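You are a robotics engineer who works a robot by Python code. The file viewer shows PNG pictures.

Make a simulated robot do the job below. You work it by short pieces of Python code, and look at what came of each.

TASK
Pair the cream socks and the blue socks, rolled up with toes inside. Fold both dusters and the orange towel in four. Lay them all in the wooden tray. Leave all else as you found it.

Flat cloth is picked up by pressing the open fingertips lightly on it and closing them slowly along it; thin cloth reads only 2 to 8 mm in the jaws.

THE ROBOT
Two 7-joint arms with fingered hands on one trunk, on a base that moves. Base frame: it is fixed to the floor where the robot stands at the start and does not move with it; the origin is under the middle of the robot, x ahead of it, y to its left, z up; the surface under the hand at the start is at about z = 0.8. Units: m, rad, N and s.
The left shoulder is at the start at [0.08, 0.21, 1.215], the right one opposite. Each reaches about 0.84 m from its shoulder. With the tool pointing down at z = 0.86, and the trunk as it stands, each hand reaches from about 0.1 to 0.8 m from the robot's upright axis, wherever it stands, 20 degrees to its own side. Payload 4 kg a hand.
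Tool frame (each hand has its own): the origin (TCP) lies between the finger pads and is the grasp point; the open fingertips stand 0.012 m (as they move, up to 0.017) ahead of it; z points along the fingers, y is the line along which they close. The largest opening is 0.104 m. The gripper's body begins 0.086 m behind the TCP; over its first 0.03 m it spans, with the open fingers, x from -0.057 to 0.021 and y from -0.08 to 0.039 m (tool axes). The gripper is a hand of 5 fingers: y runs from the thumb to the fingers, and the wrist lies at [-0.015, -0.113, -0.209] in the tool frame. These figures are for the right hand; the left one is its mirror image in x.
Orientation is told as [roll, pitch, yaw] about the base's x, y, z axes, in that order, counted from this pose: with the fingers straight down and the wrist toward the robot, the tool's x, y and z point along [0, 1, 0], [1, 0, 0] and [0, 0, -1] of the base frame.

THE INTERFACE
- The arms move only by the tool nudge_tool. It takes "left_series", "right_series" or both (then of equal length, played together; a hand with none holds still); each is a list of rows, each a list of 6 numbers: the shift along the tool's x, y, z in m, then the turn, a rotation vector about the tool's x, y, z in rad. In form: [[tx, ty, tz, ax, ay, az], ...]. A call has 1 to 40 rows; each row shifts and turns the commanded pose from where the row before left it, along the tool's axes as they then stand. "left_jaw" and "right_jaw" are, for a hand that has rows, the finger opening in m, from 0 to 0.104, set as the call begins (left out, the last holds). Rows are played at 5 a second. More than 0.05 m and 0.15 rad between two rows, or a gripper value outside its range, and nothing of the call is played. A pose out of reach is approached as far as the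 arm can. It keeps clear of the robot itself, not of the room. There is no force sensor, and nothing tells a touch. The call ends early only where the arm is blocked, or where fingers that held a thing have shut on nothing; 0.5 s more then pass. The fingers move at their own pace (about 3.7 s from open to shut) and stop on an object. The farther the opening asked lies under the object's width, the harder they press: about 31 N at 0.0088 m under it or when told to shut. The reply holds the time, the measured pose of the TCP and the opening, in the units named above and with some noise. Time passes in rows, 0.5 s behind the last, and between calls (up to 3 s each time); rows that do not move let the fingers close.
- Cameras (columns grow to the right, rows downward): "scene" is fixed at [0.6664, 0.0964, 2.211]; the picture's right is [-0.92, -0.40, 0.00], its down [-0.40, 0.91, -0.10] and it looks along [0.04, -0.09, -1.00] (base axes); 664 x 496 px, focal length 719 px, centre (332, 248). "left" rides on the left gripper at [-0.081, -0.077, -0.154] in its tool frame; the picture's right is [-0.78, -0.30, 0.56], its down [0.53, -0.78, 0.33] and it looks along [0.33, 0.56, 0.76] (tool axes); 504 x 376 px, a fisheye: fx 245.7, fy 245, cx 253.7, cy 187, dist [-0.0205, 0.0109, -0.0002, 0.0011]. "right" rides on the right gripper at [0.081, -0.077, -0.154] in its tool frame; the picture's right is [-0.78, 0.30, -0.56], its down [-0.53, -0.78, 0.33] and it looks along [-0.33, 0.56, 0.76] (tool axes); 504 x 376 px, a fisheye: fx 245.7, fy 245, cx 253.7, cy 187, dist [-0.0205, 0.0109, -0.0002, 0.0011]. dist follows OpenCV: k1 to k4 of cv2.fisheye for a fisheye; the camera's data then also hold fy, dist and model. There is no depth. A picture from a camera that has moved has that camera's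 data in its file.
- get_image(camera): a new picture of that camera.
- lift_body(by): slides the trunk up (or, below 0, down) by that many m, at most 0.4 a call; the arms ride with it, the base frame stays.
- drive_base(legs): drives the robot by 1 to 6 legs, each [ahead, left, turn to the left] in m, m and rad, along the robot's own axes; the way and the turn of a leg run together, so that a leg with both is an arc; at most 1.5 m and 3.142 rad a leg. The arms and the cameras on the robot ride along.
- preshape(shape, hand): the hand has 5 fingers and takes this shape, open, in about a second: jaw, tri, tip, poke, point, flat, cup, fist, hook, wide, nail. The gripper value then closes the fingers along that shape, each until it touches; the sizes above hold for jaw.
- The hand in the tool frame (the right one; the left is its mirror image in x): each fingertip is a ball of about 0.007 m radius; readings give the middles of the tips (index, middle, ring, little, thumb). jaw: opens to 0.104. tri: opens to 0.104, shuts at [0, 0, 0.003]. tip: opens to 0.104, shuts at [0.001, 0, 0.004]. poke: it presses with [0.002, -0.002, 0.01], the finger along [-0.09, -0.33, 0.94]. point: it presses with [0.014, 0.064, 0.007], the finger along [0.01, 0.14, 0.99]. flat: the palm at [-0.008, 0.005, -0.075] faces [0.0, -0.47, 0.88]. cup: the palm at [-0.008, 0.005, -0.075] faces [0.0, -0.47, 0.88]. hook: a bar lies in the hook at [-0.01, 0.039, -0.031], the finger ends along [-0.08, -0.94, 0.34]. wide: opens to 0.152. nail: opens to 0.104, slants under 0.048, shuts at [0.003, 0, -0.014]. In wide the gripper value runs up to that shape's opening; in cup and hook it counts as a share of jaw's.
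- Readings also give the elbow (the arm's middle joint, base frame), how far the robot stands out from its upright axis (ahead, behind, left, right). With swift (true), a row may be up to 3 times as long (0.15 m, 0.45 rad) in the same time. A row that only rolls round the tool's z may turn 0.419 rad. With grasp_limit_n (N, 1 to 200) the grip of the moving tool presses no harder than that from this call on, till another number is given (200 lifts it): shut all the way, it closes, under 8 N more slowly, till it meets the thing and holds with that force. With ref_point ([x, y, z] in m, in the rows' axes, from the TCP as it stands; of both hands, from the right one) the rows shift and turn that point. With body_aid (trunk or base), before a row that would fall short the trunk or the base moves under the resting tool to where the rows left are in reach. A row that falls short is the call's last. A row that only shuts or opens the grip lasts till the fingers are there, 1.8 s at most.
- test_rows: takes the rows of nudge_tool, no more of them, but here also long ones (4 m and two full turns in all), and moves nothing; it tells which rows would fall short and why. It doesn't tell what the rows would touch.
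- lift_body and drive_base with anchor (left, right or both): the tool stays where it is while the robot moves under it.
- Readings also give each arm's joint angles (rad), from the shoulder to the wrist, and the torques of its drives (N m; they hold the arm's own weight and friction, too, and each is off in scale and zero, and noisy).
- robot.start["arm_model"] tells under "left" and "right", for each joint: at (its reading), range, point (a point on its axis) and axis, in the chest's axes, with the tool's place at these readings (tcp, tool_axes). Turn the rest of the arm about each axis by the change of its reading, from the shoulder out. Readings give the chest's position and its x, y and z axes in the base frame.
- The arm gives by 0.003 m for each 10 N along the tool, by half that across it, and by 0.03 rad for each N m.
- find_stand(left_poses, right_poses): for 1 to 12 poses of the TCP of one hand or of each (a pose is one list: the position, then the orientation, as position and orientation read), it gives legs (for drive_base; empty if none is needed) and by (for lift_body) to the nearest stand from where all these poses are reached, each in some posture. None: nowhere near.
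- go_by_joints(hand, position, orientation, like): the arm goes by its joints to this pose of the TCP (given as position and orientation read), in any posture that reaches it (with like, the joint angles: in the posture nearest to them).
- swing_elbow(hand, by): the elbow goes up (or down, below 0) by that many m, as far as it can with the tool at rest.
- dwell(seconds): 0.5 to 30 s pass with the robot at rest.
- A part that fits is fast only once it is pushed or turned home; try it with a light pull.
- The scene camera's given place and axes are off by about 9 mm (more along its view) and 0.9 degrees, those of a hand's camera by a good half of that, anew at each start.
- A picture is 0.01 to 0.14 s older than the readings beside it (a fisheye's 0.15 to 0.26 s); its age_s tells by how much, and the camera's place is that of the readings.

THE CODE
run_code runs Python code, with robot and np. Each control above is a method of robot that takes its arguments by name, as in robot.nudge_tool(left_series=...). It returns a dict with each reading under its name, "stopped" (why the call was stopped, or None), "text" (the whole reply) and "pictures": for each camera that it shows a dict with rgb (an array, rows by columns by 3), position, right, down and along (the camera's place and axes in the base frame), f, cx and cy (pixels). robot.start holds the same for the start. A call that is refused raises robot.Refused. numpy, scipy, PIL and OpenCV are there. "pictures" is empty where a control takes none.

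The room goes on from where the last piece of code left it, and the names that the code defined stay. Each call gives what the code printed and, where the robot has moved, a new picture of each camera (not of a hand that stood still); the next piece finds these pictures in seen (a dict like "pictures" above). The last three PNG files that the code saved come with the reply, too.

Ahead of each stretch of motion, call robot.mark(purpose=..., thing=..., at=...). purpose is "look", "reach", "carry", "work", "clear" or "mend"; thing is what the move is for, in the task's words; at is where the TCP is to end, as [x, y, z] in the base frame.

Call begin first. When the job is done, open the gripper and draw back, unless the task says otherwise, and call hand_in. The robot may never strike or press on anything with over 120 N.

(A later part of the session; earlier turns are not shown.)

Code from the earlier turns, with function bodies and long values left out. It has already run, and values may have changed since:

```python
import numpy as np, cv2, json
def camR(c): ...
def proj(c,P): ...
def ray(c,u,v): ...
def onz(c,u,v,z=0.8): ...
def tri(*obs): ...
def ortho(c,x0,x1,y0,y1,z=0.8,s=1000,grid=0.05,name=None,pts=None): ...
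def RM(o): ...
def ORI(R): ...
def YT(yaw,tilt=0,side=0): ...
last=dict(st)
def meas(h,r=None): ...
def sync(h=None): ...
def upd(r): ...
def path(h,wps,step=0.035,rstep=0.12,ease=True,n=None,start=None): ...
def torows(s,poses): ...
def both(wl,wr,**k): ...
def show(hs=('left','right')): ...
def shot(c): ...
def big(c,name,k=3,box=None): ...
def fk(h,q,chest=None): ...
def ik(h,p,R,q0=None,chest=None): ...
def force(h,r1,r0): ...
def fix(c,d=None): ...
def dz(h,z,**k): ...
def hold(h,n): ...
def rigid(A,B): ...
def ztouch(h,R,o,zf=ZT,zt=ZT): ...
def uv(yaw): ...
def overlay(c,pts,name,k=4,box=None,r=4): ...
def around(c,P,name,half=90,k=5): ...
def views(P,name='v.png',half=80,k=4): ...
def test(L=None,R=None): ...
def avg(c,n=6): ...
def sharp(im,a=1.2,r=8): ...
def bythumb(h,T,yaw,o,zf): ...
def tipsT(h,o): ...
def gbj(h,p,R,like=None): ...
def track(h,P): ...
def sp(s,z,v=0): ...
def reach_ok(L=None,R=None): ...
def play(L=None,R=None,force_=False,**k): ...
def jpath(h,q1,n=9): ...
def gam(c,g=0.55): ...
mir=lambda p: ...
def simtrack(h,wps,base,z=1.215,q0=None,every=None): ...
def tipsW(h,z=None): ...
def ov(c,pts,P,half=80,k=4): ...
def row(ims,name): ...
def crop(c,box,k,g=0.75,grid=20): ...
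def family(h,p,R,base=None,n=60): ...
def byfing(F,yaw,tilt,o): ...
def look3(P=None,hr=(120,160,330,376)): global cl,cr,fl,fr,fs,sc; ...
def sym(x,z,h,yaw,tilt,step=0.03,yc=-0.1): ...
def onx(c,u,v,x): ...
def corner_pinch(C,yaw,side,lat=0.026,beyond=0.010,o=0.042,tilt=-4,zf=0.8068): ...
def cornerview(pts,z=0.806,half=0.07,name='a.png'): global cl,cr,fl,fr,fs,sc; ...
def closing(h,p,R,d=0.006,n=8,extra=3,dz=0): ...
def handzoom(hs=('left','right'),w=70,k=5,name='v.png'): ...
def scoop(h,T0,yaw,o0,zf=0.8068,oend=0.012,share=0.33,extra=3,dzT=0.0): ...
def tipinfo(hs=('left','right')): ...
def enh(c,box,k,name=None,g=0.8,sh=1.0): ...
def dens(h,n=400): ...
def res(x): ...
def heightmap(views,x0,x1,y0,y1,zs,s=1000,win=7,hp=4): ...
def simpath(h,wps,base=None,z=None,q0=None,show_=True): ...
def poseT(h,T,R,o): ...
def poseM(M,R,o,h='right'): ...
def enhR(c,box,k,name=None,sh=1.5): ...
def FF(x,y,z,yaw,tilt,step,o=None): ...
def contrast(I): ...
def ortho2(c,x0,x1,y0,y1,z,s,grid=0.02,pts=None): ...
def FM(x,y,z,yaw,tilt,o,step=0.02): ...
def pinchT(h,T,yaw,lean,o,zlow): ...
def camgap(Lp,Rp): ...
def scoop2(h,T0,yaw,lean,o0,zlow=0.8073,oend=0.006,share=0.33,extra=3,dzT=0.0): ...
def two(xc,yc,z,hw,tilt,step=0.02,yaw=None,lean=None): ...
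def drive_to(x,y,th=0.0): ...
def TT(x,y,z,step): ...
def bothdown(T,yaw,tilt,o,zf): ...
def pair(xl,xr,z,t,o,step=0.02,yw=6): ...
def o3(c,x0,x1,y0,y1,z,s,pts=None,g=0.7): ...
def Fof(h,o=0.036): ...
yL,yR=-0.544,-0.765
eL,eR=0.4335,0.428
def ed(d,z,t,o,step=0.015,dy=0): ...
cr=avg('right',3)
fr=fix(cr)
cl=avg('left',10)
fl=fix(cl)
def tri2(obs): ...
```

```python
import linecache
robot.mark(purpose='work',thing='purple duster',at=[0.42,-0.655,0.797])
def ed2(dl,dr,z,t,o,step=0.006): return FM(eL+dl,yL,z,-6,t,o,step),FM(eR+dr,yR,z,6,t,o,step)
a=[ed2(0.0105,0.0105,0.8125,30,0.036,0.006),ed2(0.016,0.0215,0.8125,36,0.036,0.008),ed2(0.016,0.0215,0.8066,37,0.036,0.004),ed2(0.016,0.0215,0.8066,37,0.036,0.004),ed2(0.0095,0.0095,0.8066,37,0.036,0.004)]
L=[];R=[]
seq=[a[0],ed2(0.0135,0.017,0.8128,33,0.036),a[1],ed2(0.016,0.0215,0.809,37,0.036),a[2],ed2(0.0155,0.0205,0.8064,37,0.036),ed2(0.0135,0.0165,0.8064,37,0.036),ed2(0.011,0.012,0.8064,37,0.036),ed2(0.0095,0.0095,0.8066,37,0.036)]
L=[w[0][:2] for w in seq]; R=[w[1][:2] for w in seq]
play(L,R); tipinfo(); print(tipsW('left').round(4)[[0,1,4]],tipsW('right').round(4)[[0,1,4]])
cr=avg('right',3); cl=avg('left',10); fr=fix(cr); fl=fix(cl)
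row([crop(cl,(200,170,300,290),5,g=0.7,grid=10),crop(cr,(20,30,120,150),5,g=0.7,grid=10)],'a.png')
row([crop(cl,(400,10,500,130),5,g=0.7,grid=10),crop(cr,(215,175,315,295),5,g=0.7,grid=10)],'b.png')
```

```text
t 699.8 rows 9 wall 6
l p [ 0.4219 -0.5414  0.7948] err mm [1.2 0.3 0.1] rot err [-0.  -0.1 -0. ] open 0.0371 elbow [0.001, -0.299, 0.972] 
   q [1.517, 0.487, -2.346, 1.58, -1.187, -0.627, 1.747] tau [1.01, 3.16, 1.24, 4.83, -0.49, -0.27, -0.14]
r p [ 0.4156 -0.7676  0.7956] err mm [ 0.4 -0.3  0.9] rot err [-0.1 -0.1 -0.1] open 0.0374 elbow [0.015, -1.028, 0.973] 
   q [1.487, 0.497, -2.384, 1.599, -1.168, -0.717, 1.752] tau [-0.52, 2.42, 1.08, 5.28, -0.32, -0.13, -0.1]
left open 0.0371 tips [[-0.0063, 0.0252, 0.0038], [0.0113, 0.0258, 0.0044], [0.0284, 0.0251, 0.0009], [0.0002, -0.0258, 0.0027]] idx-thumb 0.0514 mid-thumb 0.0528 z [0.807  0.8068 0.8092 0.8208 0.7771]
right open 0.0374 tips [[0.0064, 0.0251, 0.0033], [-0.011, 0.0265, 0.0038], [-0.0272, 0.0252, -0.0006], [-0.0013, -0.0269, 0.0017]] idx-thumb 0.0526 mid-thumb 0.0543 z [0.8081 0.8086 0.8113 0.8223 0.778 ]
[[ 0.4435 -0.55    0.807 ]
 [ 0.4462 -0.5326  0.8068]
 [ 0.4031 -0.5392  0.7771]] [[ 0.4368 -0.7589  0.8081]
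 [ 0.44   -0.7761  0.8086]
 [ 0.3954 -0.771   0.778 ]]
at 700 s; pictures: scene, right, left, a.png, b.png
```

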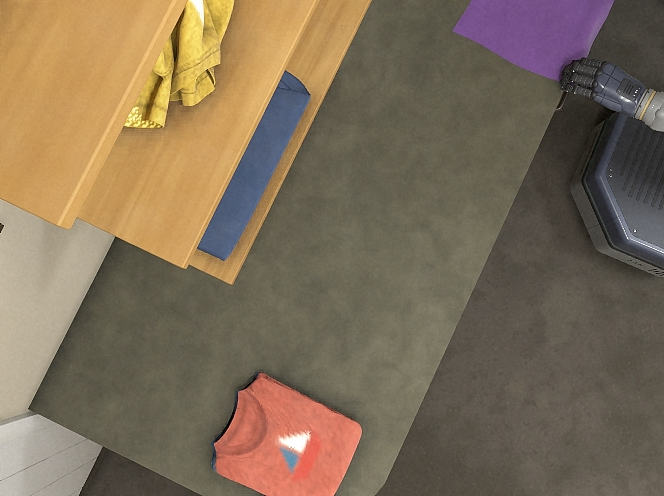

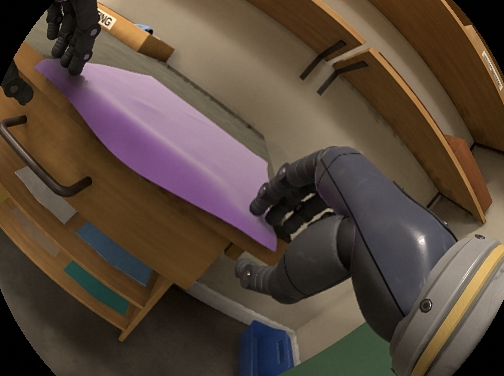

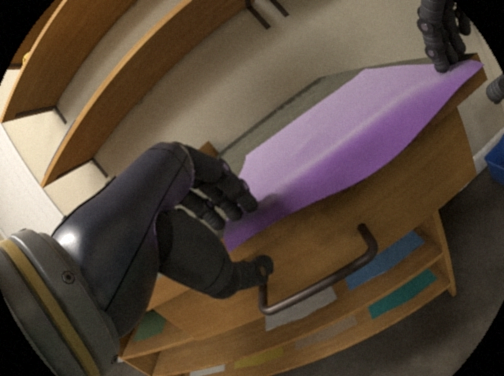

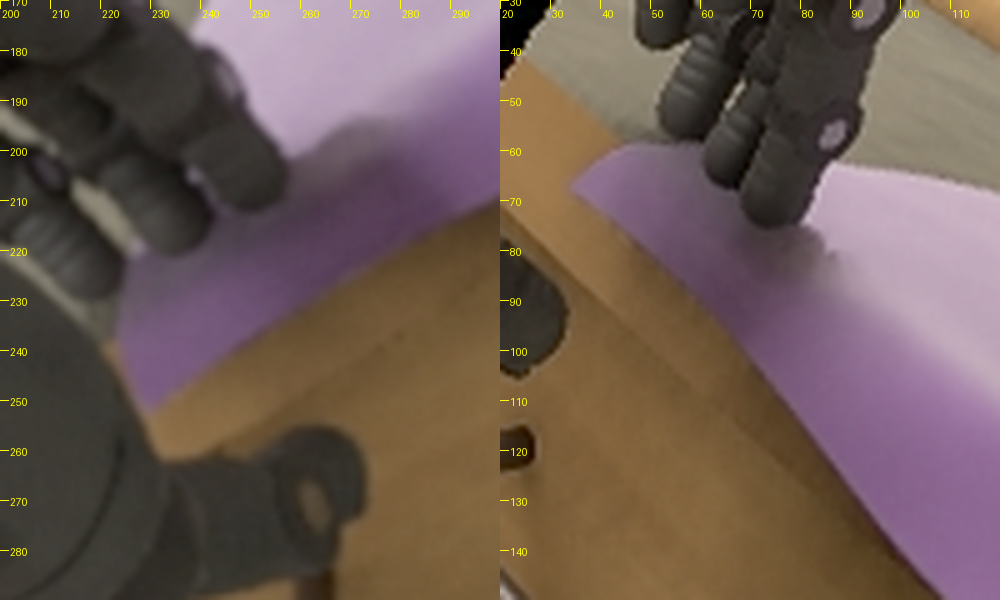

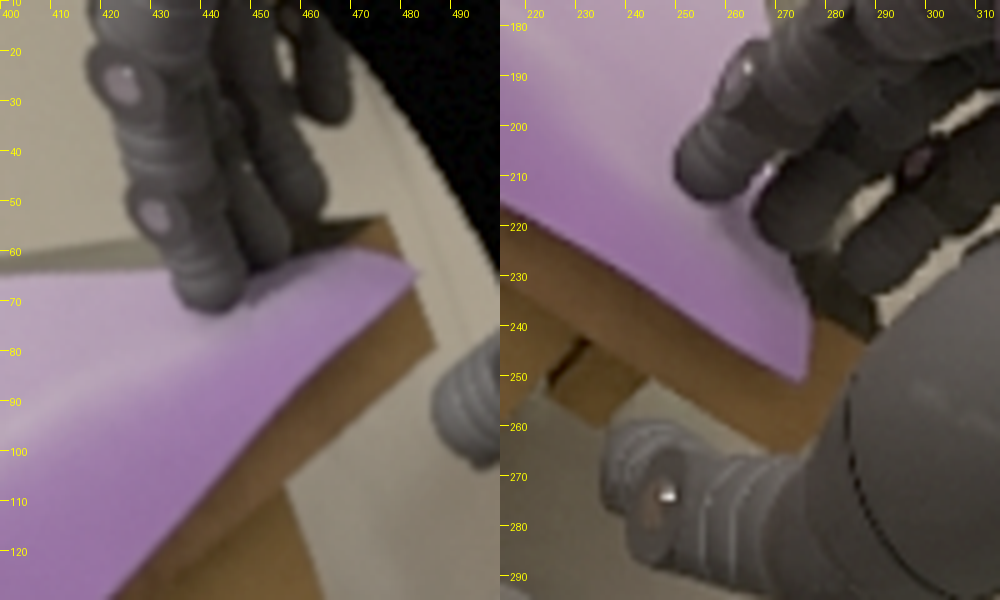

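```python
print('left corner',tri2([(fl,230.3,252.5),(fr,34,67.5)]))
print('right corner',tri2([(fl,484.3,64),(fr,275.6,251.6)]))
# hem by epipolar matching
def match(cA,uv,cB,poly):
    poly=np.array(poly,float); t=np.linspace(0,len(poly)-1,300); P=np.c_[np.interp(t,range(len(poly)),poly[:,0]),np.interp(t,range(len(poly)),poly[:,1])]
    best=min(((np.abs(np.array(tri2([(cA,*uv),(cB,*p)])[1])).sum(),i) for i,p in enumerate(P)))
    return tri2([(cA,*uv),(cB,*P[best[1]])])
pl=[(34,67.5),(46,77),(56,87),(65,97),(80,115)]
for uv in ((245,242),(260,232),(275,223)): print('L',match(fl,uv,fr,pl))
pr=[(484.3,64),(474,74),(464,84),(455,93),(440,110)]
for uv in ((262,244.5),(250,237),(235,227.5)): print('R',match(fr,uv,fl,pr))
```

```text
left corner (array([ 0.4186, -0.5189,  0.7928]), [array([-0.4, -0.7]), array([-0.4,  0.5])])
right corner (array([ 0.409 , -0.7877,  0.7961]), [array([-0.1, -0.2]), array([-0.1,  0.2])])
L (array([ 0.4935, -0.5   ,  0.7564]), [array([-0., -0.]), array([-0.,  0.])])
L (array([ 0.3775, -0.5646,  0.8131]), [array([0., 0.]), array([ 0., -0.])])
L (array([ 0.4203, -0.5624,  0.7917]), [array([-0., -0.]), array([-0.,  0.])])
R (array([ 0.4214, -0.7807,  0.789 ]), [array([ 0., -0.]), array([0., 0.])])
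R (array([ 0.4127, -0.7648,  0.7931]), [array([ 0., -0.]), array([0., 0.])])
R (array([ 0.4036, -0.748 ,  0.7973]), [array([ 0., -0.]), array([0., 0.])])
at 700 s; pictures: none, as the robot has not moved
```

```python
robot.mark(purpose='reach',thing='purple duster',at=[0.424,-0.655,0.81])
seq=[(0.0095,0.8072,38,0.0310),(0.0095,0.8075,39,0.0254),(0.0092,0.8078,39,0.0198),(0.007,0.808,39,0.0142),(0.003,0.8084,39,0.0086),(-0.0015,0.8094,38,0.003),(-0.004,0.8106,37,0.0),(-0.004,0.811,37,0.0),(-0.004,0.811,37,0.0),(-0.004,0.811,37,0.0)]
W=[ed2(d,d,z,t,o) for d,z,t,o in seq]
play([w[0][:2] for w in W],[w[1][:2] for w in W],lj=0.0,rj=0.0,grasp_limit_n=10); tipinfo(); print(tipsW('left').round(4)[[0,1,4]],tipsW('right').round(4)[[0,1,4]])
cr=avg('right',3); cl=avg('left',10); fr=fix(cr); fl=fix(cl)
row([crop(cl,(200,170,300,290),5,g=0.7,grid=10),crop(cr,(20,30,120,150),5,g=0.7,grid=10)],'a.png')
row([crop(cl,(400,10,500,130),5,g=0.7,grid=10),crop(cr,(215,175,315,295),5,g=0.7,grid=10)],'b.png')
```

```text
t 702.4 rows 10 wall 10
l p [ 0.4228 -0.5433  0.8099] err mm [ 1.3 -0.1 -0.1] rot err [-0.  -0.2 -0. ] open 0.0 elbow [0.002, -0.296, 0.973] 
   q [1.511, 0.497, -2.335, 1.632, -1.115, -0.637, 1.67] tau [1.23, 3.3, 2.18, 4.8, -0.6, -0.36, -0.18]
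r p [ 0.416  -0.766   0.8099] err mm [-0.  -0.2 -0.1] rot err [-0.   0.1 -0.1] open 0.0 elbow [0.016, -1.031, 0.975] 
   q [1.485, 0.506, -2.372, 1.651, -1.105, -0.728, 1.684] tau [-0.19, 2.08, 2.27, 6.31, -0.89, -0.4, -0.07]
left open 0.0 tips [[-0.0096, 0.0029, 0.0044], [0.0112, 0.0022, 0.0048], [0.0278, -0.0015, 0.0002], [0.0015, -0.0087, 0.0038]] idx-thumb 0.0161 mid-thumb 0.0146 z [0.8081 0.8074 0.8088 0.8206 0.8016]
right open 0.0 tips [[0.0058, 0.0045, 0.0056], [-0.0116, 0.0013, 0.0047], [-0.028, -0.0001, 0.0013], [-0.0009, -0.006, 0.0045]] idx-thumb 0.0125 mid-thumb 0.013 z [0.8081 0.8069 0.8088 0.8209 0.8027]
[[ 0.4267 -0.5534  0.8081]
 [ 0.4286 -0.5326  0.8074]
 [ 0.4183 -0.5413  0.8016]] [[ 0.4223 -0.7595  0.8081]
 [ 0.421  -0.7771  0.8069]
 [ 0.414  -0.7671  0.8027]]
at 702 s; pictures: scene, right, left, a.png, b.png
```

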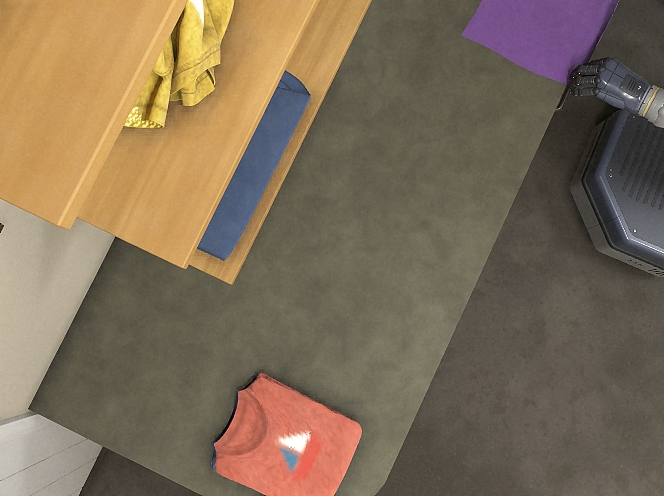

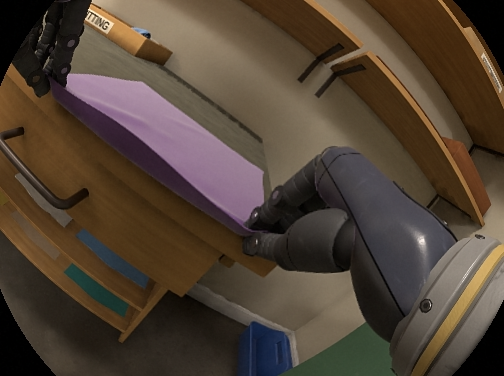

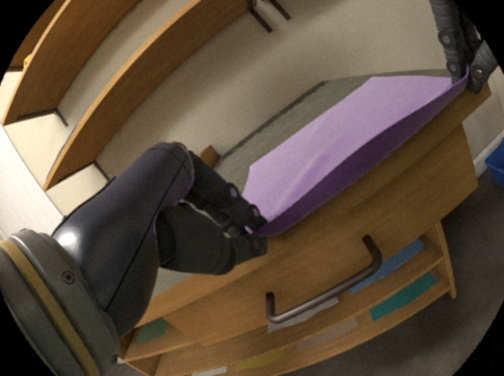

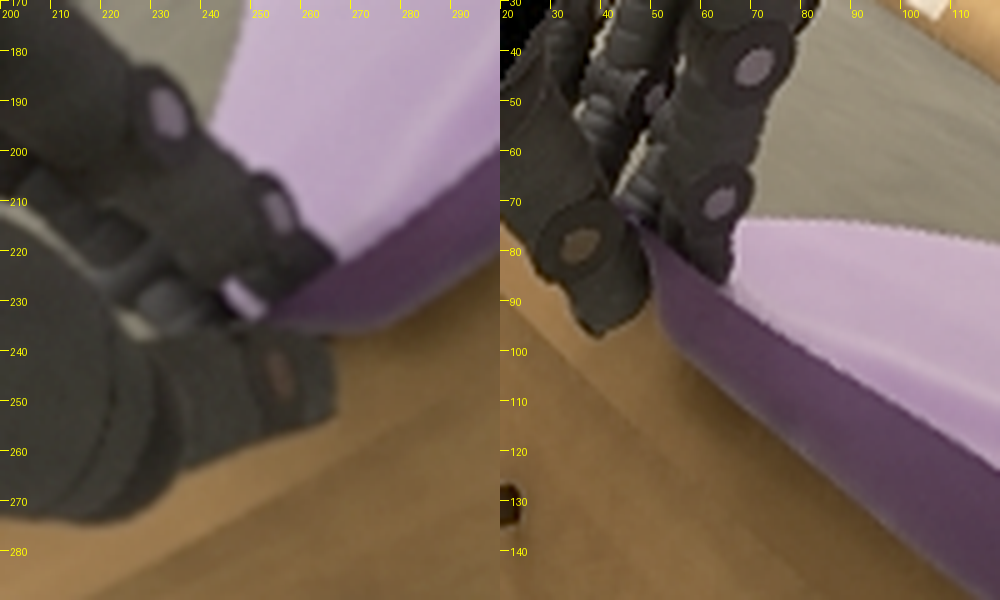

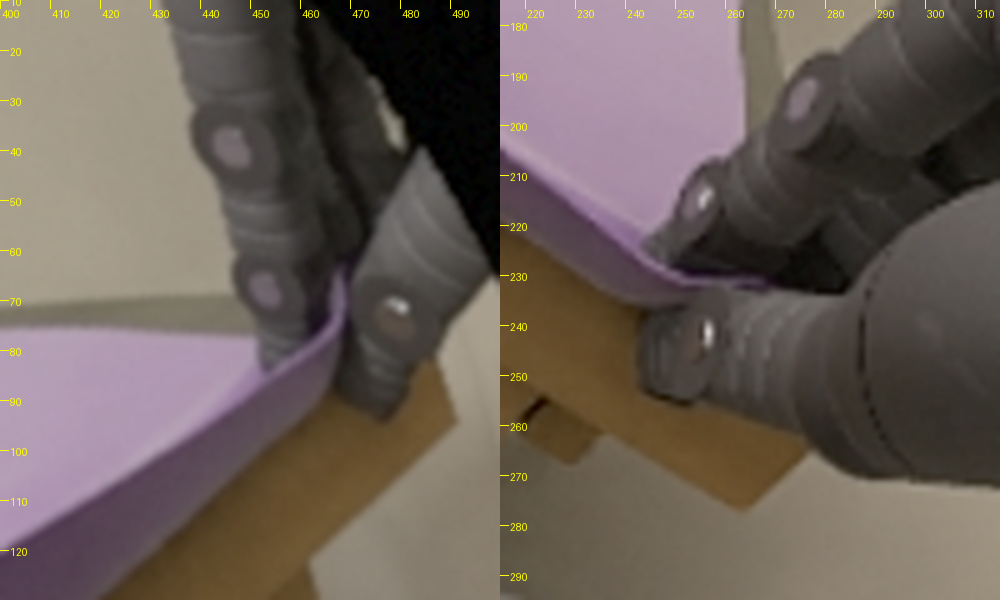

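```python
sc=avg('scene',4); fs=fix(sc)
ortho2(fs,0.40,0.72,-0.76,-0.48,0.8012,2000).save('b.png')
robot.mark(purpose='work',thing='purple duster',at=[0.482,-0.655,0.893])
def tp(x,z,t,step=0.015,dx=0.006,yl=-0.5435,yr=-0.766,yw=6): return ([x+dx/2,yl,z],YT(-yw,t),step),([x-dx/2,yr,z],YT(yw,t),step)
a=[tp(0.425,0.835,33,0.009),tp(0.447,0.868,25,0.015),tp(0.482,0.893,14,0.015)]
for i,h in enumerate(('left','right')): simpath(h,[w[i] for w in a],show_=False)
L,R=both([w[0] for w in a],[w[1] for w in a]); play(L,R); tipinfo()
cr=avg('right',3); cl=avg('left',10); fr=fix(cr); fl=fix(cl); sc=avg('scene',4); fs=fix(sc)
row([ortho2(c,0.44,0.74,-0.84,-0.48,0.8012,1200) for c in (fs,fl,fr)],'a.png')
```

```text
left shelf clearance 0.436 joint margin 0.25 err 0.0
right shelf clearance 0.442 joint margin 0.22 err 0.0
t 705.2 rows 11 wall 8
l p [ 0.4866 -0.5435  0.8923] err mm [ 1.6  0.  -0.7] rot err [-0.2 -0.1 -0.2] open 0.0 elbow [0.139, -0.28, 1.021] 
   q [0.819, 0.799, -1.562, 1.723, 0.155, -1.04, 0.883] tau [1.2, 7.96, 3.56, 4.08, -0.85, 0.58, -0.15]
r p [ 0.479  -0.7659  0.8931] err mm [0.  0.1 0.1] rot err [ 0.1 -0.2  0.1] open 0.0 elbow [0.136, -1.03, 1.006] 
   q [0.824, 0.726, -1.536, 1.759, 0.093, -1.093, 0.866] tau [0.76, 7.98, 3.63, 4.78, -0.92, 0.6, -0.12]
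left open 0.0 tips [[-0.0096, 0.0029, 0.0044], [0.0111, 0.0028, 0.0047], [0.0278, -0.0015, 0.0002], [0.0011, -0.0078, 0.0045]] idx-thumb 0.0151 mid-thumb 0.0146 z [0.8888 0.8884 0.8916 0.904  0.886 ]
right open 0.0 tips [[0.0058, 0.0045, 0.0056], [-0.0116, 0.0013, 0.0047], [-0.028, -0.0001, 0.0013], [0.0002, -0.0048, 0.0046]] idx-thumb 0.0109 mid-thumb 0.0133 z [0.8888 0.8888 0.8918 0.9054 0.8875]
at 705 s; pictures: scene, right, left, b.png, a.png
```

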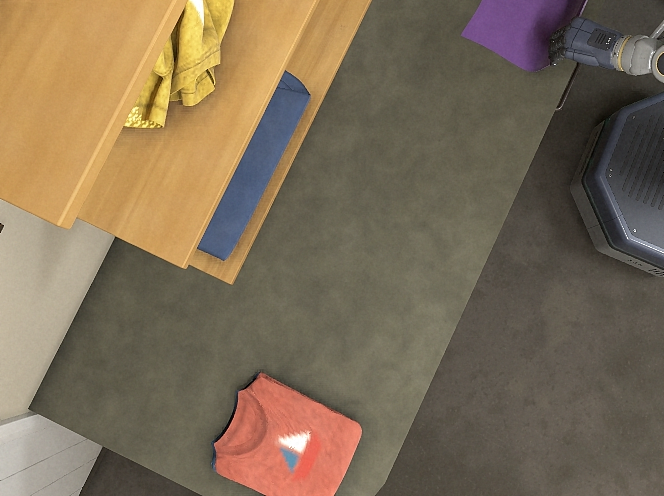

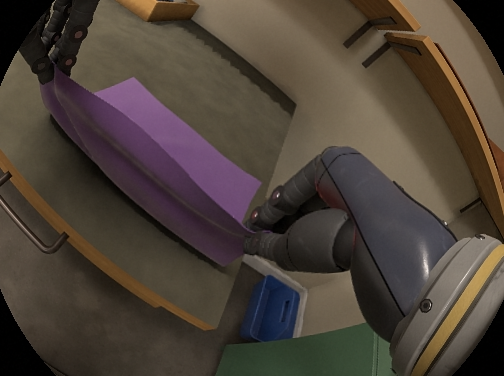

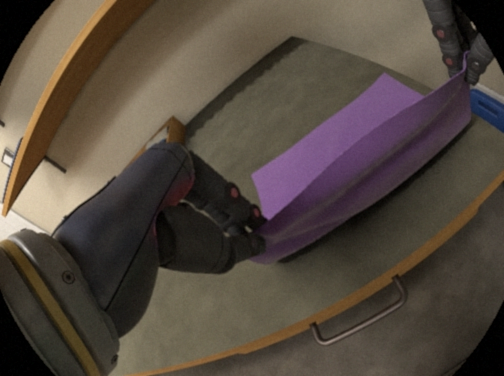

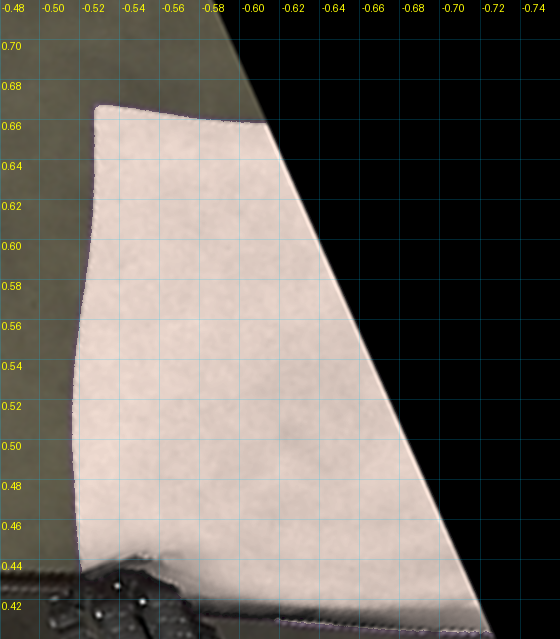

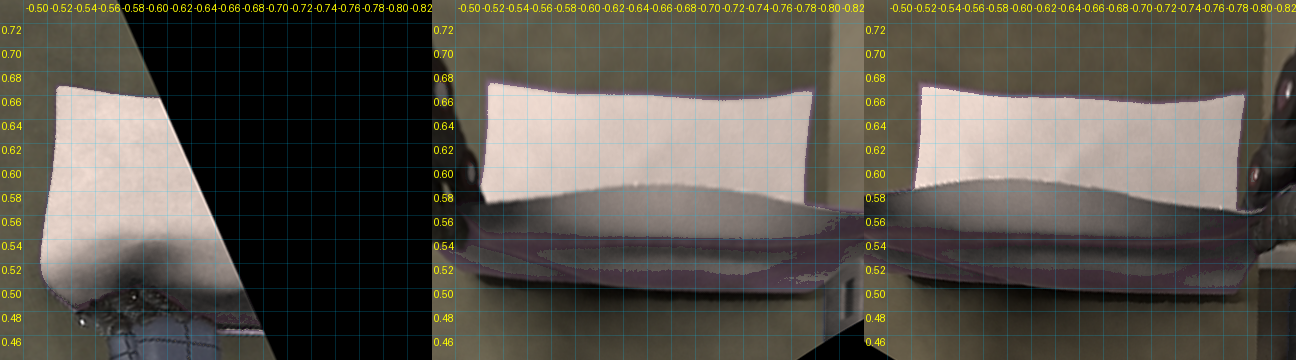

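```python
robot.mark(purpose='work',thing='purple duster',at=[0.59,-0.664,0.893])
b=last['robot x, y, heading']; drive_to(b[0]+0.108,b[1]-0.009)
tipinfo()
cr=avg('right',3); cl=avg('left',10); fr=fix(cr); fl=fix(cl); sc=avg('scene',4); fs=fix(sc)
row([ortho2(c,0.44,0.74,-0.84,-0.48,0.8012,1200) for c in (fs,fl,fr)],'a.png')
```

```text
None [0.0388, -0.6712, 0.014] [ 0.5945 -0.5525  0.8923] [ 0.5873 -0.7751  0.8928]
left open 0.0 tips [[-0.0096, 0.0029, 0.0044], [0.0111, 0.0028, 0.0047], [0.0278, -0.0015, 0.0002], [0.0011, -0.0078, 0.0045]] idx-thumb 0.0151 mid-thumb 0.0146 z [0.8888 0.8884 0.8916 0.904  0.886 ]
right open 0.0 tips [[0.0058, 0.0045, 0.0056], [-0.0116, 0.0013, 0.0047], [-0.028, -0.0001, 0.0013], [0.0002, -0.0048, 0.0046]] idx-thumb 0.0109 mid-thumb 0.0133 z [0.8885 0.8885 0.8915 0.9051 0.8872]
at 707 s; pictures: scene, right, left, a.png
```

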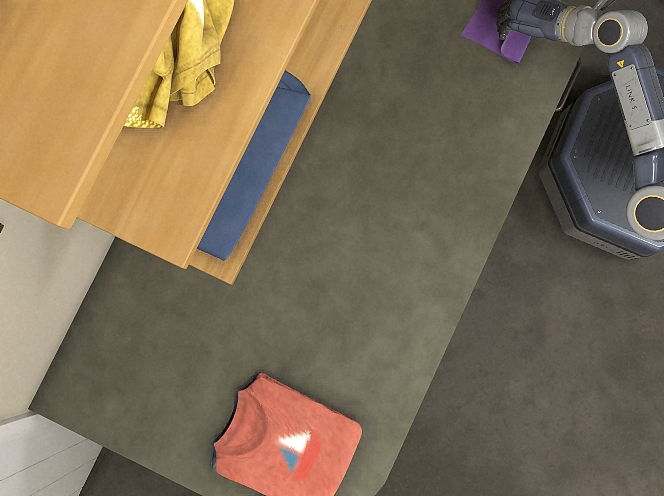

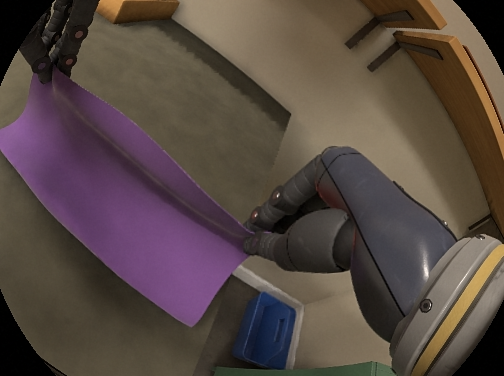

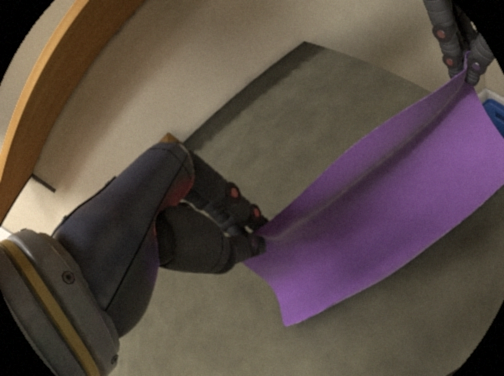

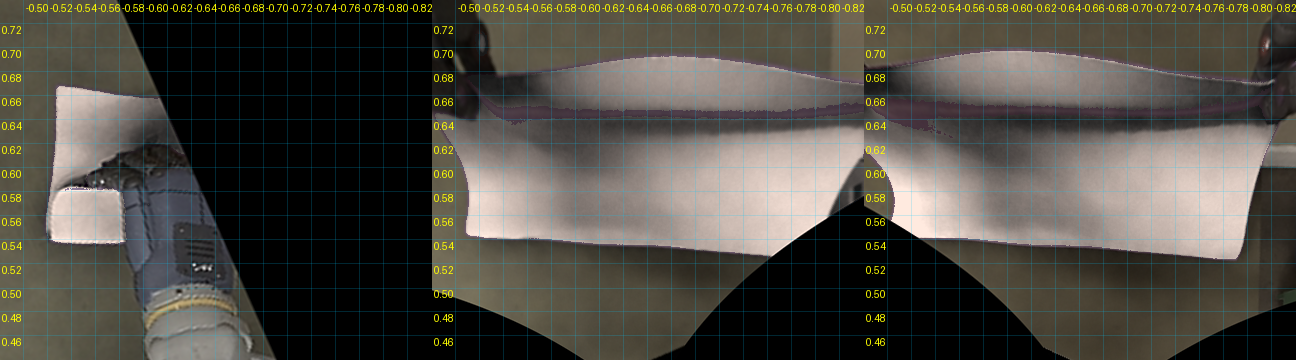

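```python
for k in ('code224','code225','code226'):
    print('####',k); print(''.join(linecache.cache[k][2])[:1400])
robot.mark(purpose='work',thing='purple duster',at=[0.641,-0.664,0.823])
def tp2(x,z,t,step=0.015): return tp(x,z,t,step,dx=0.006,yl=-0.5535,yr=-0.7755)
a=[tp2(0.615,0.872,0,0.012),tp2(0.634,0.845,-13,0.012),tp2(0.641,0.826,-20,0.008)]
for i,h in enumerate(('left','right')): simpath(h,[w[i] for w in a],show_=True)
L,R=both([w[0] for w in a],[w[1] for w in a]); play(L,R); tipinfo()
cr=avg('right',3); cl=avg('left',10); fr=fix(cr); fl=fix(cl); sc=avg('scene',4); fs=fix(sc)
row([ortho2(c,0.46,0.72,-0.84,-0.48,0.803,1200) for c in (fs,fl,fr)],'a.png')
```

```text
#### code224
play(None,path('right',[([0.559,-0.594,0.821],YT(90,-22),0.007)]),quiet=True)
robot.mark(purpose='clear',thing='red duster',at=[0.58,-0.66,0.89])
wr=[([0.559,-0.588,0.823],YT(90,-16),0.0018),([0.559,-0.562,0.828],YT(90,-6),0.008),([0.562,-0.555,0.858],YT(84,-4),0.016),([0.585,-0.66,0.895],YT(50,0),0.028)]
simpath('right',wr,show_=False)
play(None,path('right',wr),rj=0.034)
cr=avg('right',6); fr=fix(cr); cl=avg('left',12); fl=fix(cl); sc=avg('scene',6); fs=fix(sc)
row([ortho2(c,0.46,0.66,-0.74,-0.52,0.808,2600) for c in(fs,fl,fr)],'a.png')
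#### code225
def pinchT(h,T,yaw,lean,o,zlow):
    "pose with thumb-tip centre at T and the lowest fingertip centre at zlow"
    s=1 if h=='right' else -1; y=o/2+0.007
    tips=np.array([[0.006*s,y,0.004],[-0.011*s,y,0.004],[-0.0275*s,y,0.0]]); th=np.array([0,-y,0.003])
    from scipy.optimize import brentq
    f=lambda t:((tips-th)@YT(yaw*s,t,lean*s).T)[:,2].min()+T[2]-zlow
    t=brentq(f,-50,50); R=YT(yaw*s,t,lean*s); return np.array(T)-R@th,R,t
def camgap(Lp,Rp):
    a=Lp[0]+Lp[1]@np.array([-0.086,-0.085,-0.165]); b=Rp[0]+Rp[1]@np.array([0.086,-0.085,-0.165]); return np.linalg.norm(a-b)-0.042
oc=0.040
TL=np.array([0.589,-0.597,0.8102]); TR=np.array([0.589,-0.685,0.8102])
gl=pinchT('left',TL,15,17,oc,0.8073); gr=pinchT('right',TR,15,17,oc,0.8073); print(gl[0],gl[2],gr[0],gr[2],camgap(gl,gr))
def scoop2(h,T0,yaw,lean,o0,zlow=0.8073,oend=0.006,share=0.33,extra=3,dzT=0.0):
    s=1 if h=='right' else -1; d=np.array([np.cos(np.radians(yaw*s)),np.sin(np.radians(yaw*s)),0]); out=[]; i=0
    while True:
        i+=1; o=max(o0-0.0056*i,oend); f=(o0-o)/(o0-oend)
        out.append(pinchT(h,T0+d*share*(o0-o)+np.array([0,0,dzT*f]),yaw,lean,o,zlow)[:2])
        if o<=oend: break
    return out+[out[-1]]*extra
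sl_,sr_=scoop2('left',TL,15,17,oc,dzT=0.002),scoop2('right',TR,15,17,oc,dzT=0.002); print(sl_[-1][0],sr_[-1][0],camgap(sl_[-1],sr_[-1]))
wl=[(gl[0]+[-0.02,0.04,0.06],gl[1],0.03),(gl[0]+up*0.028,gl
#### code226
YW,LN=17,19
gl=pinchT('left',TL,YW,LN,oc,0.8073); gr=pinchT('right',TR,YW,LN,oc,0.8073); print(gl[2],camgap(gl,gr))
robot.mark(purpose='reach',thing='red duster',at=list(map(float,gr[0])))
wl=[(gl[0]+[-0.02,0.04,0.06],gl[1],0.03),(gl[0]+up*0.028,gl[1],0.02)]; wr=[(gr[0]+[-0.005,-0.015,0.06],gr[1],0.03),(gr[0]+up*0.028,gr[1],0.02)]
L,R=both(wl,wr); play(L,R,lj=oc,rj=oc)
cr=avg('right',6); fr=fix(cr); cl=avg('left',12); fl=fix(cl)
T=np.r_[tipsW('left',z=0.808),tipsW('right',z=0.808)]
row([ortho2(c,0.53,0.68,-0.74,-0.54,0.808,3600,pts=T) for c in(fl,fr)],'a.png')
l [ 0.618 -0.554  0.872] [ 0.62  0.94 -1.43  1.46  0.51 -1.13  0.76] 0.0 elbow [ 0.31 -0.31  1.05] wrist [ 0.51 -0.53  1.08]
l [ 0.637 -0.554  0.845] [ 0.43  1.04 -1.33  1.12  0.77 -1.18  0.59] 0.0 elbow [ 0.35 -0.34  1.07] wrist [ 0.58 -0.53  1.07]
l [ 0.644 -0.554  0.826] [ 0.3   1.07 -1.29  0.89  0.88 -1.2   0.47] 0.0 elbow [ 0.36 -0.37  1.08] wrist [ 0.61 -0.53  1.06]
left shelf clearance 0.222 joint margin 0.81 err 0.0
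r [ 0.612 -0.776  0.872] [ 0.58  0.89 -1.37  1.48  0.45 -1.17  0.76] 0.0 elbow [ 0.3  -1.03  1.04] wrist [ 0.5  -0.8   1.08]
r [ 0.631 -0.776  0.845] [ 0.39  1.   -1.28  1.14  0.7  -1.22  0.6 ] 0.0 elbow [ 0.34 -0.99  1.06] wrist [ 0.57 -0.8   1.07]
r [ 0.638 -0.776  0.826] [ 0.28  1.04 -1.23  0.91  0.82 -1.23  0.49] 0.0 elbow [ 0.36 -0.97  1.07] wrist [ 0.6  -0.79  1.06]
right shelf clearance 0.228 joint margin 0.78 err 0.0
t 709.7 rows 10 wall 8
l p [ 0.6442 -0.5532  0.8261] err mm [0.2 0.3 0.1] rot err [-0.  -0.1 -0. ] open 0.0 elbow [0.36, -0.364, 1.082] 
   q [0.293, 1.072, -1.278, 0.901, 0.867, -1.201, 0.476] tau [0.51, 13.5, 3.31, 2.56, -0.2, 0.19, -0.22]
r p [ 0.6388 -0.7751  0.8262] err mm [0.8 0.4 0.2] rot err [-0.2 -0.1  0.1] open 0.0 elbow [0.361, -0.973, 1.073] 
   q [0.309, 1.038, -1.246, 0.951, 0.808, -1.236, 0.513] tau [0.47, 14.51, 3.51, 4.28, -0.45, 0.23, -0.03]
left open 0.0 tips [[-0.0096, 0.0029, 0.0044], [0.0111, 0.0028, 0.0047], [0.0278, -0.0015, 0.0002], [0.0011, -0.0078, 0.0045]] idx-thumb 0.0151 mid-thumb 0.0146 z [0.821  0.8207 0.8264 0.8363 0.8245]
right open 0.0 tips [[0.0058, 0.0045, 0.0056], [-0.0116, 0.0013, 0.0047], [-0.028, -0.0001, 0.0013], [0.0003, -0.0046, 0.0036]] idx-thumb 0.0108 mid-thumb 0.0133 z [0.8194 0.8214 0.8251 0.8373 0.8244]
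at 710 s; pictures: scene, right, left, a.png
```

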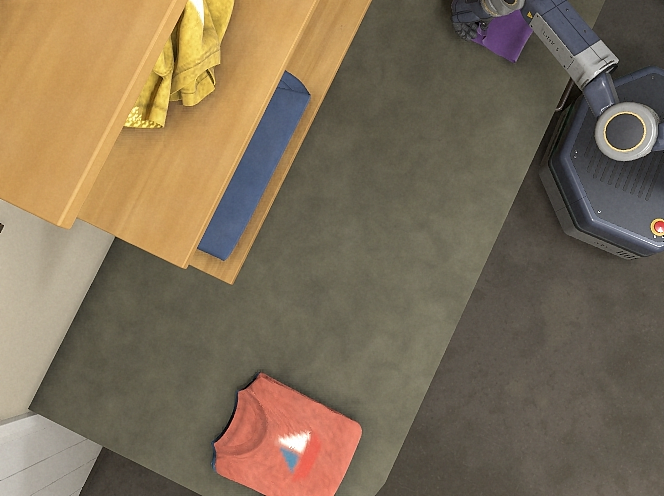

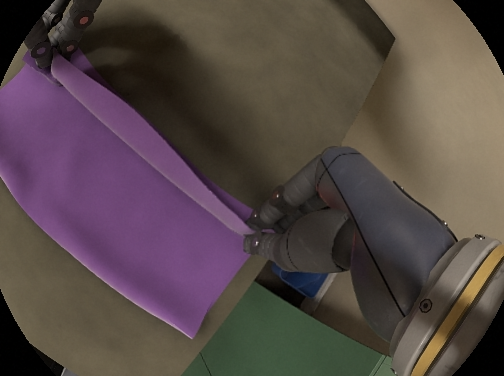

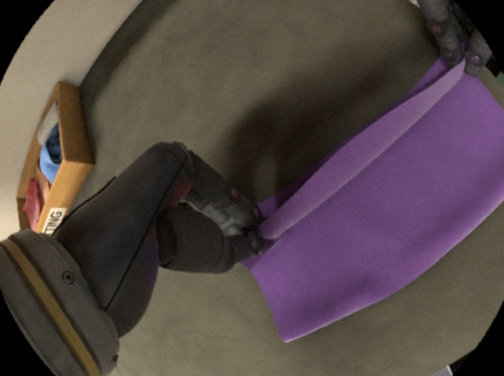

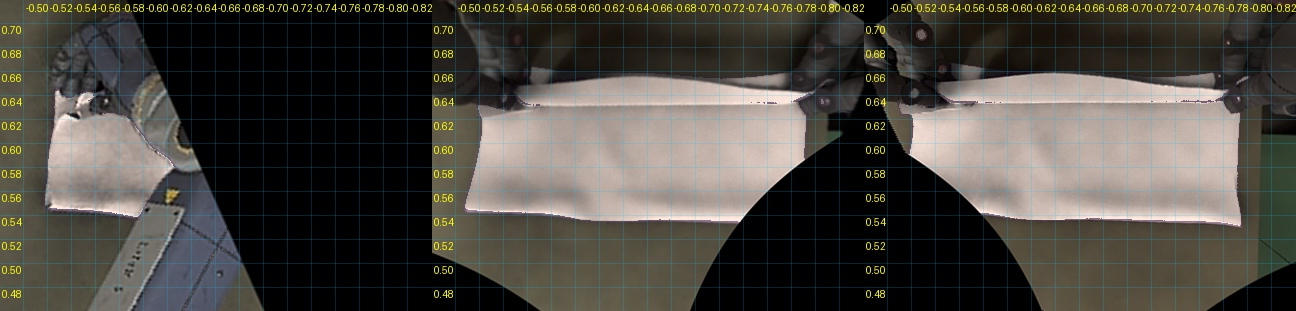

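```python
robot.mark(purpose='work',thing='purple duster',at=[0.627,-0.664,0.821])
a=[tp2(0.630,0.843,-16,0.008),tp2(0.622,0.838,-18,0.008),tp2(0.626,0.821,-22,0.007)]
L,R=both([w[0] for w in a],[w[1] for w in a],ease=False); play(L,R); tipinfo()
cr=avg('right',3); cl=avg('left',10); fr=fix(cr); fl=fix(cl); sc=avg('scene',4); fs=fix(sc)
row([ortho2(c,0.46,0.72,-0.84,-0.48,0.803,1200) for c in (fs,fl,fr)],'a.png')
```

```text
t 711.5 rows 7 wall 6
l p [ 0.6289 -0.5535  0.8206] err mm [-0.1  0.  -0.4] rot err [0.  0.  0.1] open 0.0 elbow [0.357, -0.36, 1.08] 
   q [0.311, 1.059, -1.299, 0.932, 0.88, -1.232, 0.492] tau [1.3, 13.28, 2.93, 2.86, -0.37, 0.09, -0.14]
r p [ 0.6234 -0.775   0.8211] err mm [0.4 0.5 0.1] rot err [ 0.2  0.  -0.1] open 0.0 elbow [0.356, -0.976, 1.067] 
   q [0.323, 1.016, -1.243, 0.983, 0.81, -1.274, 0.517] tau [0.86, 14.05, 3.05, 3.9, -0.41, 0.11, -0.06]
left open 0.0 tips [[-0.0096, 0.0029, 0.0044], [0.0111, 0.0028, 0.0047], [0.0278, -0.0015, 0.0002], [0.0011, -0.0078, 0.0045]] idx-thumb 0.0151 mid-thumb 0.0146 z [0.8154 0.8152 0.821  0.8306 0.8193]
right open 0.0 tips [[0.0058, 0.0045, 0.0056], [-0.0116, 0.0013, 0.0047], [-0.028, -0.0001, 0.0013], [-0.0017, -0.0045, 0.0035]] idx-thumb 0.0119 mid-thumb 0.0115 z [0.8142 0.8162 0.8198 0.8316 0.8195]
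at 711 s; pictures: scene, right, left, a.png
```

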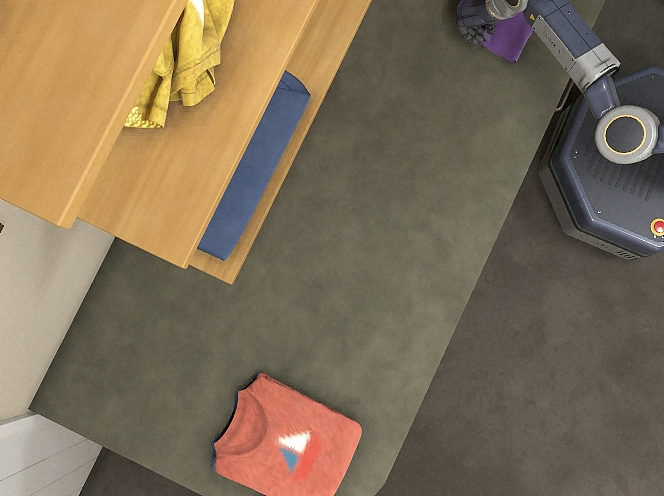

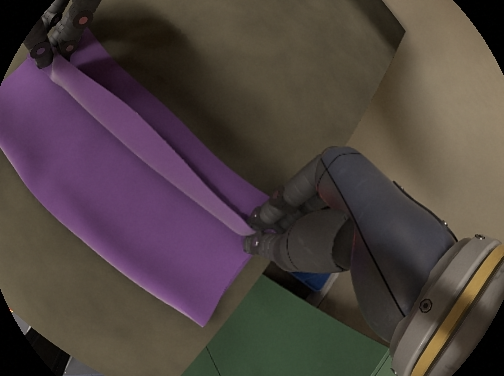

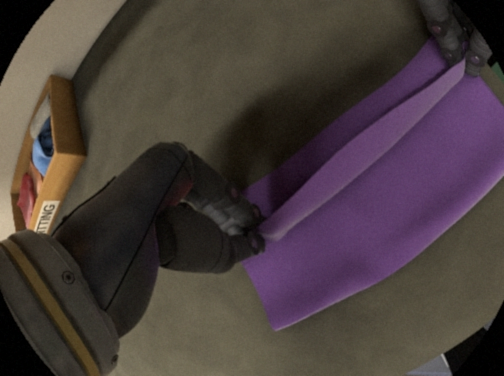

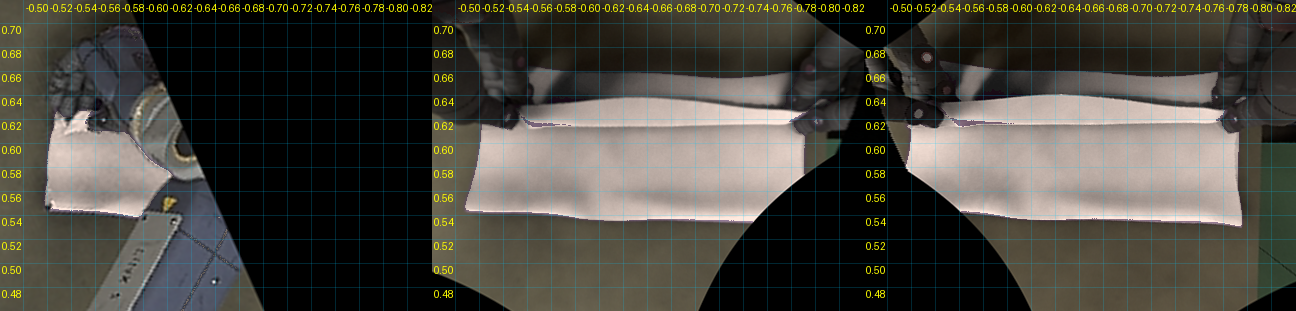

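```python
for base in ((0.11,-0.70),(0.14,-0.72),(0.17,-0.72)):
    print('==',base)
    dx=base[0]-0.0388
    w=[([0.66+dx,-0.80,0.88],YT(20,-5)),([0.605,-0.80,0.86],YT(80,5)),FM(0.605,-0.765,0.809,86,0,0.036),FM(0.605,-0.802,0.809,86,38,0.036),([0.605,-0.86,0.86],YT(86,35)),([0.605,-0.91,0.89],YT(86,30)),([0.605,-0.83,0.90],YT(88,8)),([0.605,-0.74,0.822],YT(90,-20))]
    simpath('right',w,base=base)
```

```text
== (0.11, -0.7)
r [ 0.731 -0.8    0.88 ] [ 0.43  1.03 -1.24  1.16  0.79 -1.09  0.31] 0.0 elbow [ 0.41 -1.03  1.07] wrist [ 0.65 -0.85  1.1 ]
r [ 0.605 -0.8    0.86 ] [ 0.78  0.85 -1.32  1.36  1.43 -1.2  -1.03] 0.0 elbow [ 0.34 -1.08  1.03] wrist [ 0.6  -0.93  1.06]
r [ 0.603 -0.79   0.813] [ 0.66  0.85 -1.36  1.22  1.41 -1.17 -1.13] 0.0 elbow [ 0.36 -1.06  1.03] wrist [ 0.61 -0.9   1.02]
r [ 0.603 -0.824  0.797] [ 0.7   0.68 -1.04  0.7   1.96 -1.45 -1.95] 0.0 elbow [ 0.32 -1.04  0.99] wrist [ 0.6  -1.04  0.89]
r [ 0.605 -0.86   0.86 ] [ 0.85  0.74 -1.07  0.94  1.91 -1.5  -1.73] 0.0 elbow [ 0.31 -1.07  1.  ] wrist [ 0.6  -1.07  0.97]
r [ 0.605 -0.91   0.89 ] [ 0.93  0.83 -1.07  0.98  1.88 -1.58 -1.66] 0.0 elbow [ 0.31 -1.09  1.02] wrist [ 0.61 -1.11  1.01]
r [ 0.605 -0.83   0.9  ] [ 0.79  0.92 -1.22  1.32  1.58 -1.38 -1.2 ] 0.0 elbow [ 0.34 -1.09  1.04] wrist [ 0.61 -0.97  1.09]
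r [ 0.605 -0.74   0.822] [ 0.31  1.03 -1.41  1.15  1.22 -1.27 -0.79] 0.0 elbow [ 0.43 -1.01  1.07] wrist [ 0.62 -0.78  1.06]
right shelf clearance 0.172 joint margin 0.43 err 0.0
== (0.14, -0.72)
r [ 0.761 -0.8    0.88 ] [ 0.38  1.04 -1.25  1.15  0.77 -1.09  0.35] 0.0 elbow [ 0.45 -1.04  1.07] wrist [ 0.68 -0.85  1.1 ]
r [ 0.605 -0.8    0.86 ] [ 0.83  0.82 -1.41  1.49  1.38 -1.16 -0.93] 0.0 elbow [ 0.35 -1.11  1.03] wrist [ 0.6  -0.93  1.06]
r [ 0.603 -0.79   0.813] [ 0.72  0.82 -1.45  1.36  1.36 -1.13 -1.03] 0.0 elbow [ 0.37 -1.09  1.03] wrist [ 0.61 -0.9   1.02]
r [ 0.603 -0.824  0.797] [ 0.84  0.59 -1.16  0.9   1.93 -1.39 -1.89] 0.0 elbow [ 0.32 -1.06  0.98] wrist [ 0.6  -1.04  0.89]
r [ 0.605 -0.86   0.86 ] [ 0.98  0.67 -1.19  1.12  1.89 -1.45 -1.67] 0.0 elbow [ 0.31 -1.09  0.99] wrist [ 0.6  -1.07  0.97]
r [ 0.605 -0.91   0.89 ] [ 1.06  0.77 -1.18  1.17  1.87 -1.52 -1.59] 0.0 elbow [ 0.31 -1.12  1.01] wrist [ 0.61 -1.11  1.01]
r [ 0.605 -0.83   0.9  ] [ 0.86  0.89 -1.31  1.46  1.56 -1.33 -1.11] 0.0 elbow [ 0.36 -1.12  1.04] wrist [ 0.61 -0.97  1.09]
r [ 0.605 -0.74   0.822] [ 0.31  1.01 -1.47  1.26  1.19 -1.26 -0.67] 0.0 elbow [ 0.46 -1.03  1.07] wrist [ 0.62 -0.78  1.06]
right shelf clearance 0.145 joint margin 0.48 err 0.0
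== (0.17, -0.72)
r [ 0.791 -0.8    0.88 ] [ 0.38  1.04 -1.25  1.15  0.77 -1.09  0.35] 0.0 elbow [ 0.48 -1.04  1.07] wrist [ 0.71 -0.85  1.1 ]
r [ 0.605 -0.8    0.86 ] [ 0.94  0.8  -1.5   1.61  1.35 -1.14 -0.88] 0.0 elbow [ 0.36 -1.12  1.02] wrist [ 0.6  -0.93  1.06]
r [ 0.603 -0.79   0.813] [ 0.82  0.79 -1.54  1.48  1.31 -1.12 -0.97] 0.0 elbow [ 0.38 -1.1   1.02] wrist [ 0.61 -0.9   1.02]
r [ 0.603 -0.824  0.797] [ 1.02  0.54 -1.31  1.04  1.91 -1.38 -1.86] 0.0 elbow [ 0.31 -1.07  0.97] wrist [ 0.6  -1.04  0.89]
r [ 0.605 -0.86   0.86 ] [ 1.14  0.63 -1.32  1.24  1.88 -1.44 -1.65] 0.0 elbow [ 0.31 -1.1   0.99] wrist [ 0.6  -1.07  0.97]
r [ 0.605 -0.91   0.89 ] [ 1.2   0.74 -1.3   1.3   1.88 -1.51 -1.57] 0.0 elbow [ 0.31 -1.12  1.01] wrist [ 0.61 -1.11  1.01]
r [ 0.605 -0.83   0.9  ] [ 0.97  0.87 -1.4   1.59  1.55 -1.31 -1.07] 0.0 elbow [ 0.36 -1.13  1.04] wrist [ 0.61 -0.97  1.09]
r [ 0.605 -0.74   0.822] [ 0.37  0.99 -1.52  1.39  1.15 -1.26 -0.58] 0.0 elbow [ 0.48 -1.04  1.07] wrist [ 0.62 -0.78  1.06]
right shelf clearance 0.118 joint margin 0.5 err 0.0
at 711 s; pictures: none, as the robot has not moved
```

```python
robot.mark(purpose='work',thing='purple duster',at=[0.64,-0.664,0.822])
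a=[tp2(0.640,0.822,-22,0.005)]
L,R=both([w[0] for w in a],[w[1] for w in a],ease=False); play(L,R,quiet=True)
robot.mark(purpose='clear',thing='purple duster',at=[0.60,-0.664,0.885])
a=[tp2(0.646,0.823,-16,0.0018),tp2(0.674,0.828,-6,0.008),tp2(0.680,0.858,-4,0.016)]
wl=[w[0] for w in a]+[([0.60,-0.50,0.895],YT(-6,0),0.028)]
wr=[w[1] for w in a]+[([0.60,-0.79,0.885],YT(25,0),0.028)]
simpath('left',wl,show_=False); simpath('right',wr,show_=False)
L,R=both(wl,wr); print(len(L),min(camgap(a_,b_) for a_,b_ in zip(L,R)))
play(L,R,lj=0.036,rj=0.036)
cr=avg('right',3); cl=avg('left',10); fr=fix(cr); fl=fix(cl); sc=avg('scene',4); fs=fix(sc)
row([ortho2(c,0.48,0.72,-0.84,-0.48,0.803,1700) for c in (fl,fr)],'a.png')
```

```text
left shelf clearance 0.22 joint margin 0.81 err 0.0
right shelf clearance 0.226 joint margin 0.77 err 0.0
15 0.013198701113847904
t 716.7 rows 15 wall 7
l p [ 0.5996 -0.4997  0.8945] err mm [-0.4  0.3 -0.5] rot err [-0.1  0.   0.2] open 0.0364 elbow [0.27, -0.269, 1.055] 
   q [0.805, 0.96, -1.436, 1.602, 0.579, -1.169, 0.656] tau [0.36, 10.01, 4.01, 3.61, -0.36, 0.52, -0.14]
r p [ 0.6003 -0.7903  0.8841] err mm [ 0.3 -0.3 -0.9] rot err [-0.1 -0.2 -0. ] open 0.0349 elbow [0.284, -1.056, 1.047] 
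   q [0.752, 0.927, -1.398, 1.543, 0.728, -1.066, 0.304] tau [-0.47, 11.44, 4.58, 4.15, -0.18, 0.72, -0.02]
at 717 s; pictures: scene, right, left, a.png
```

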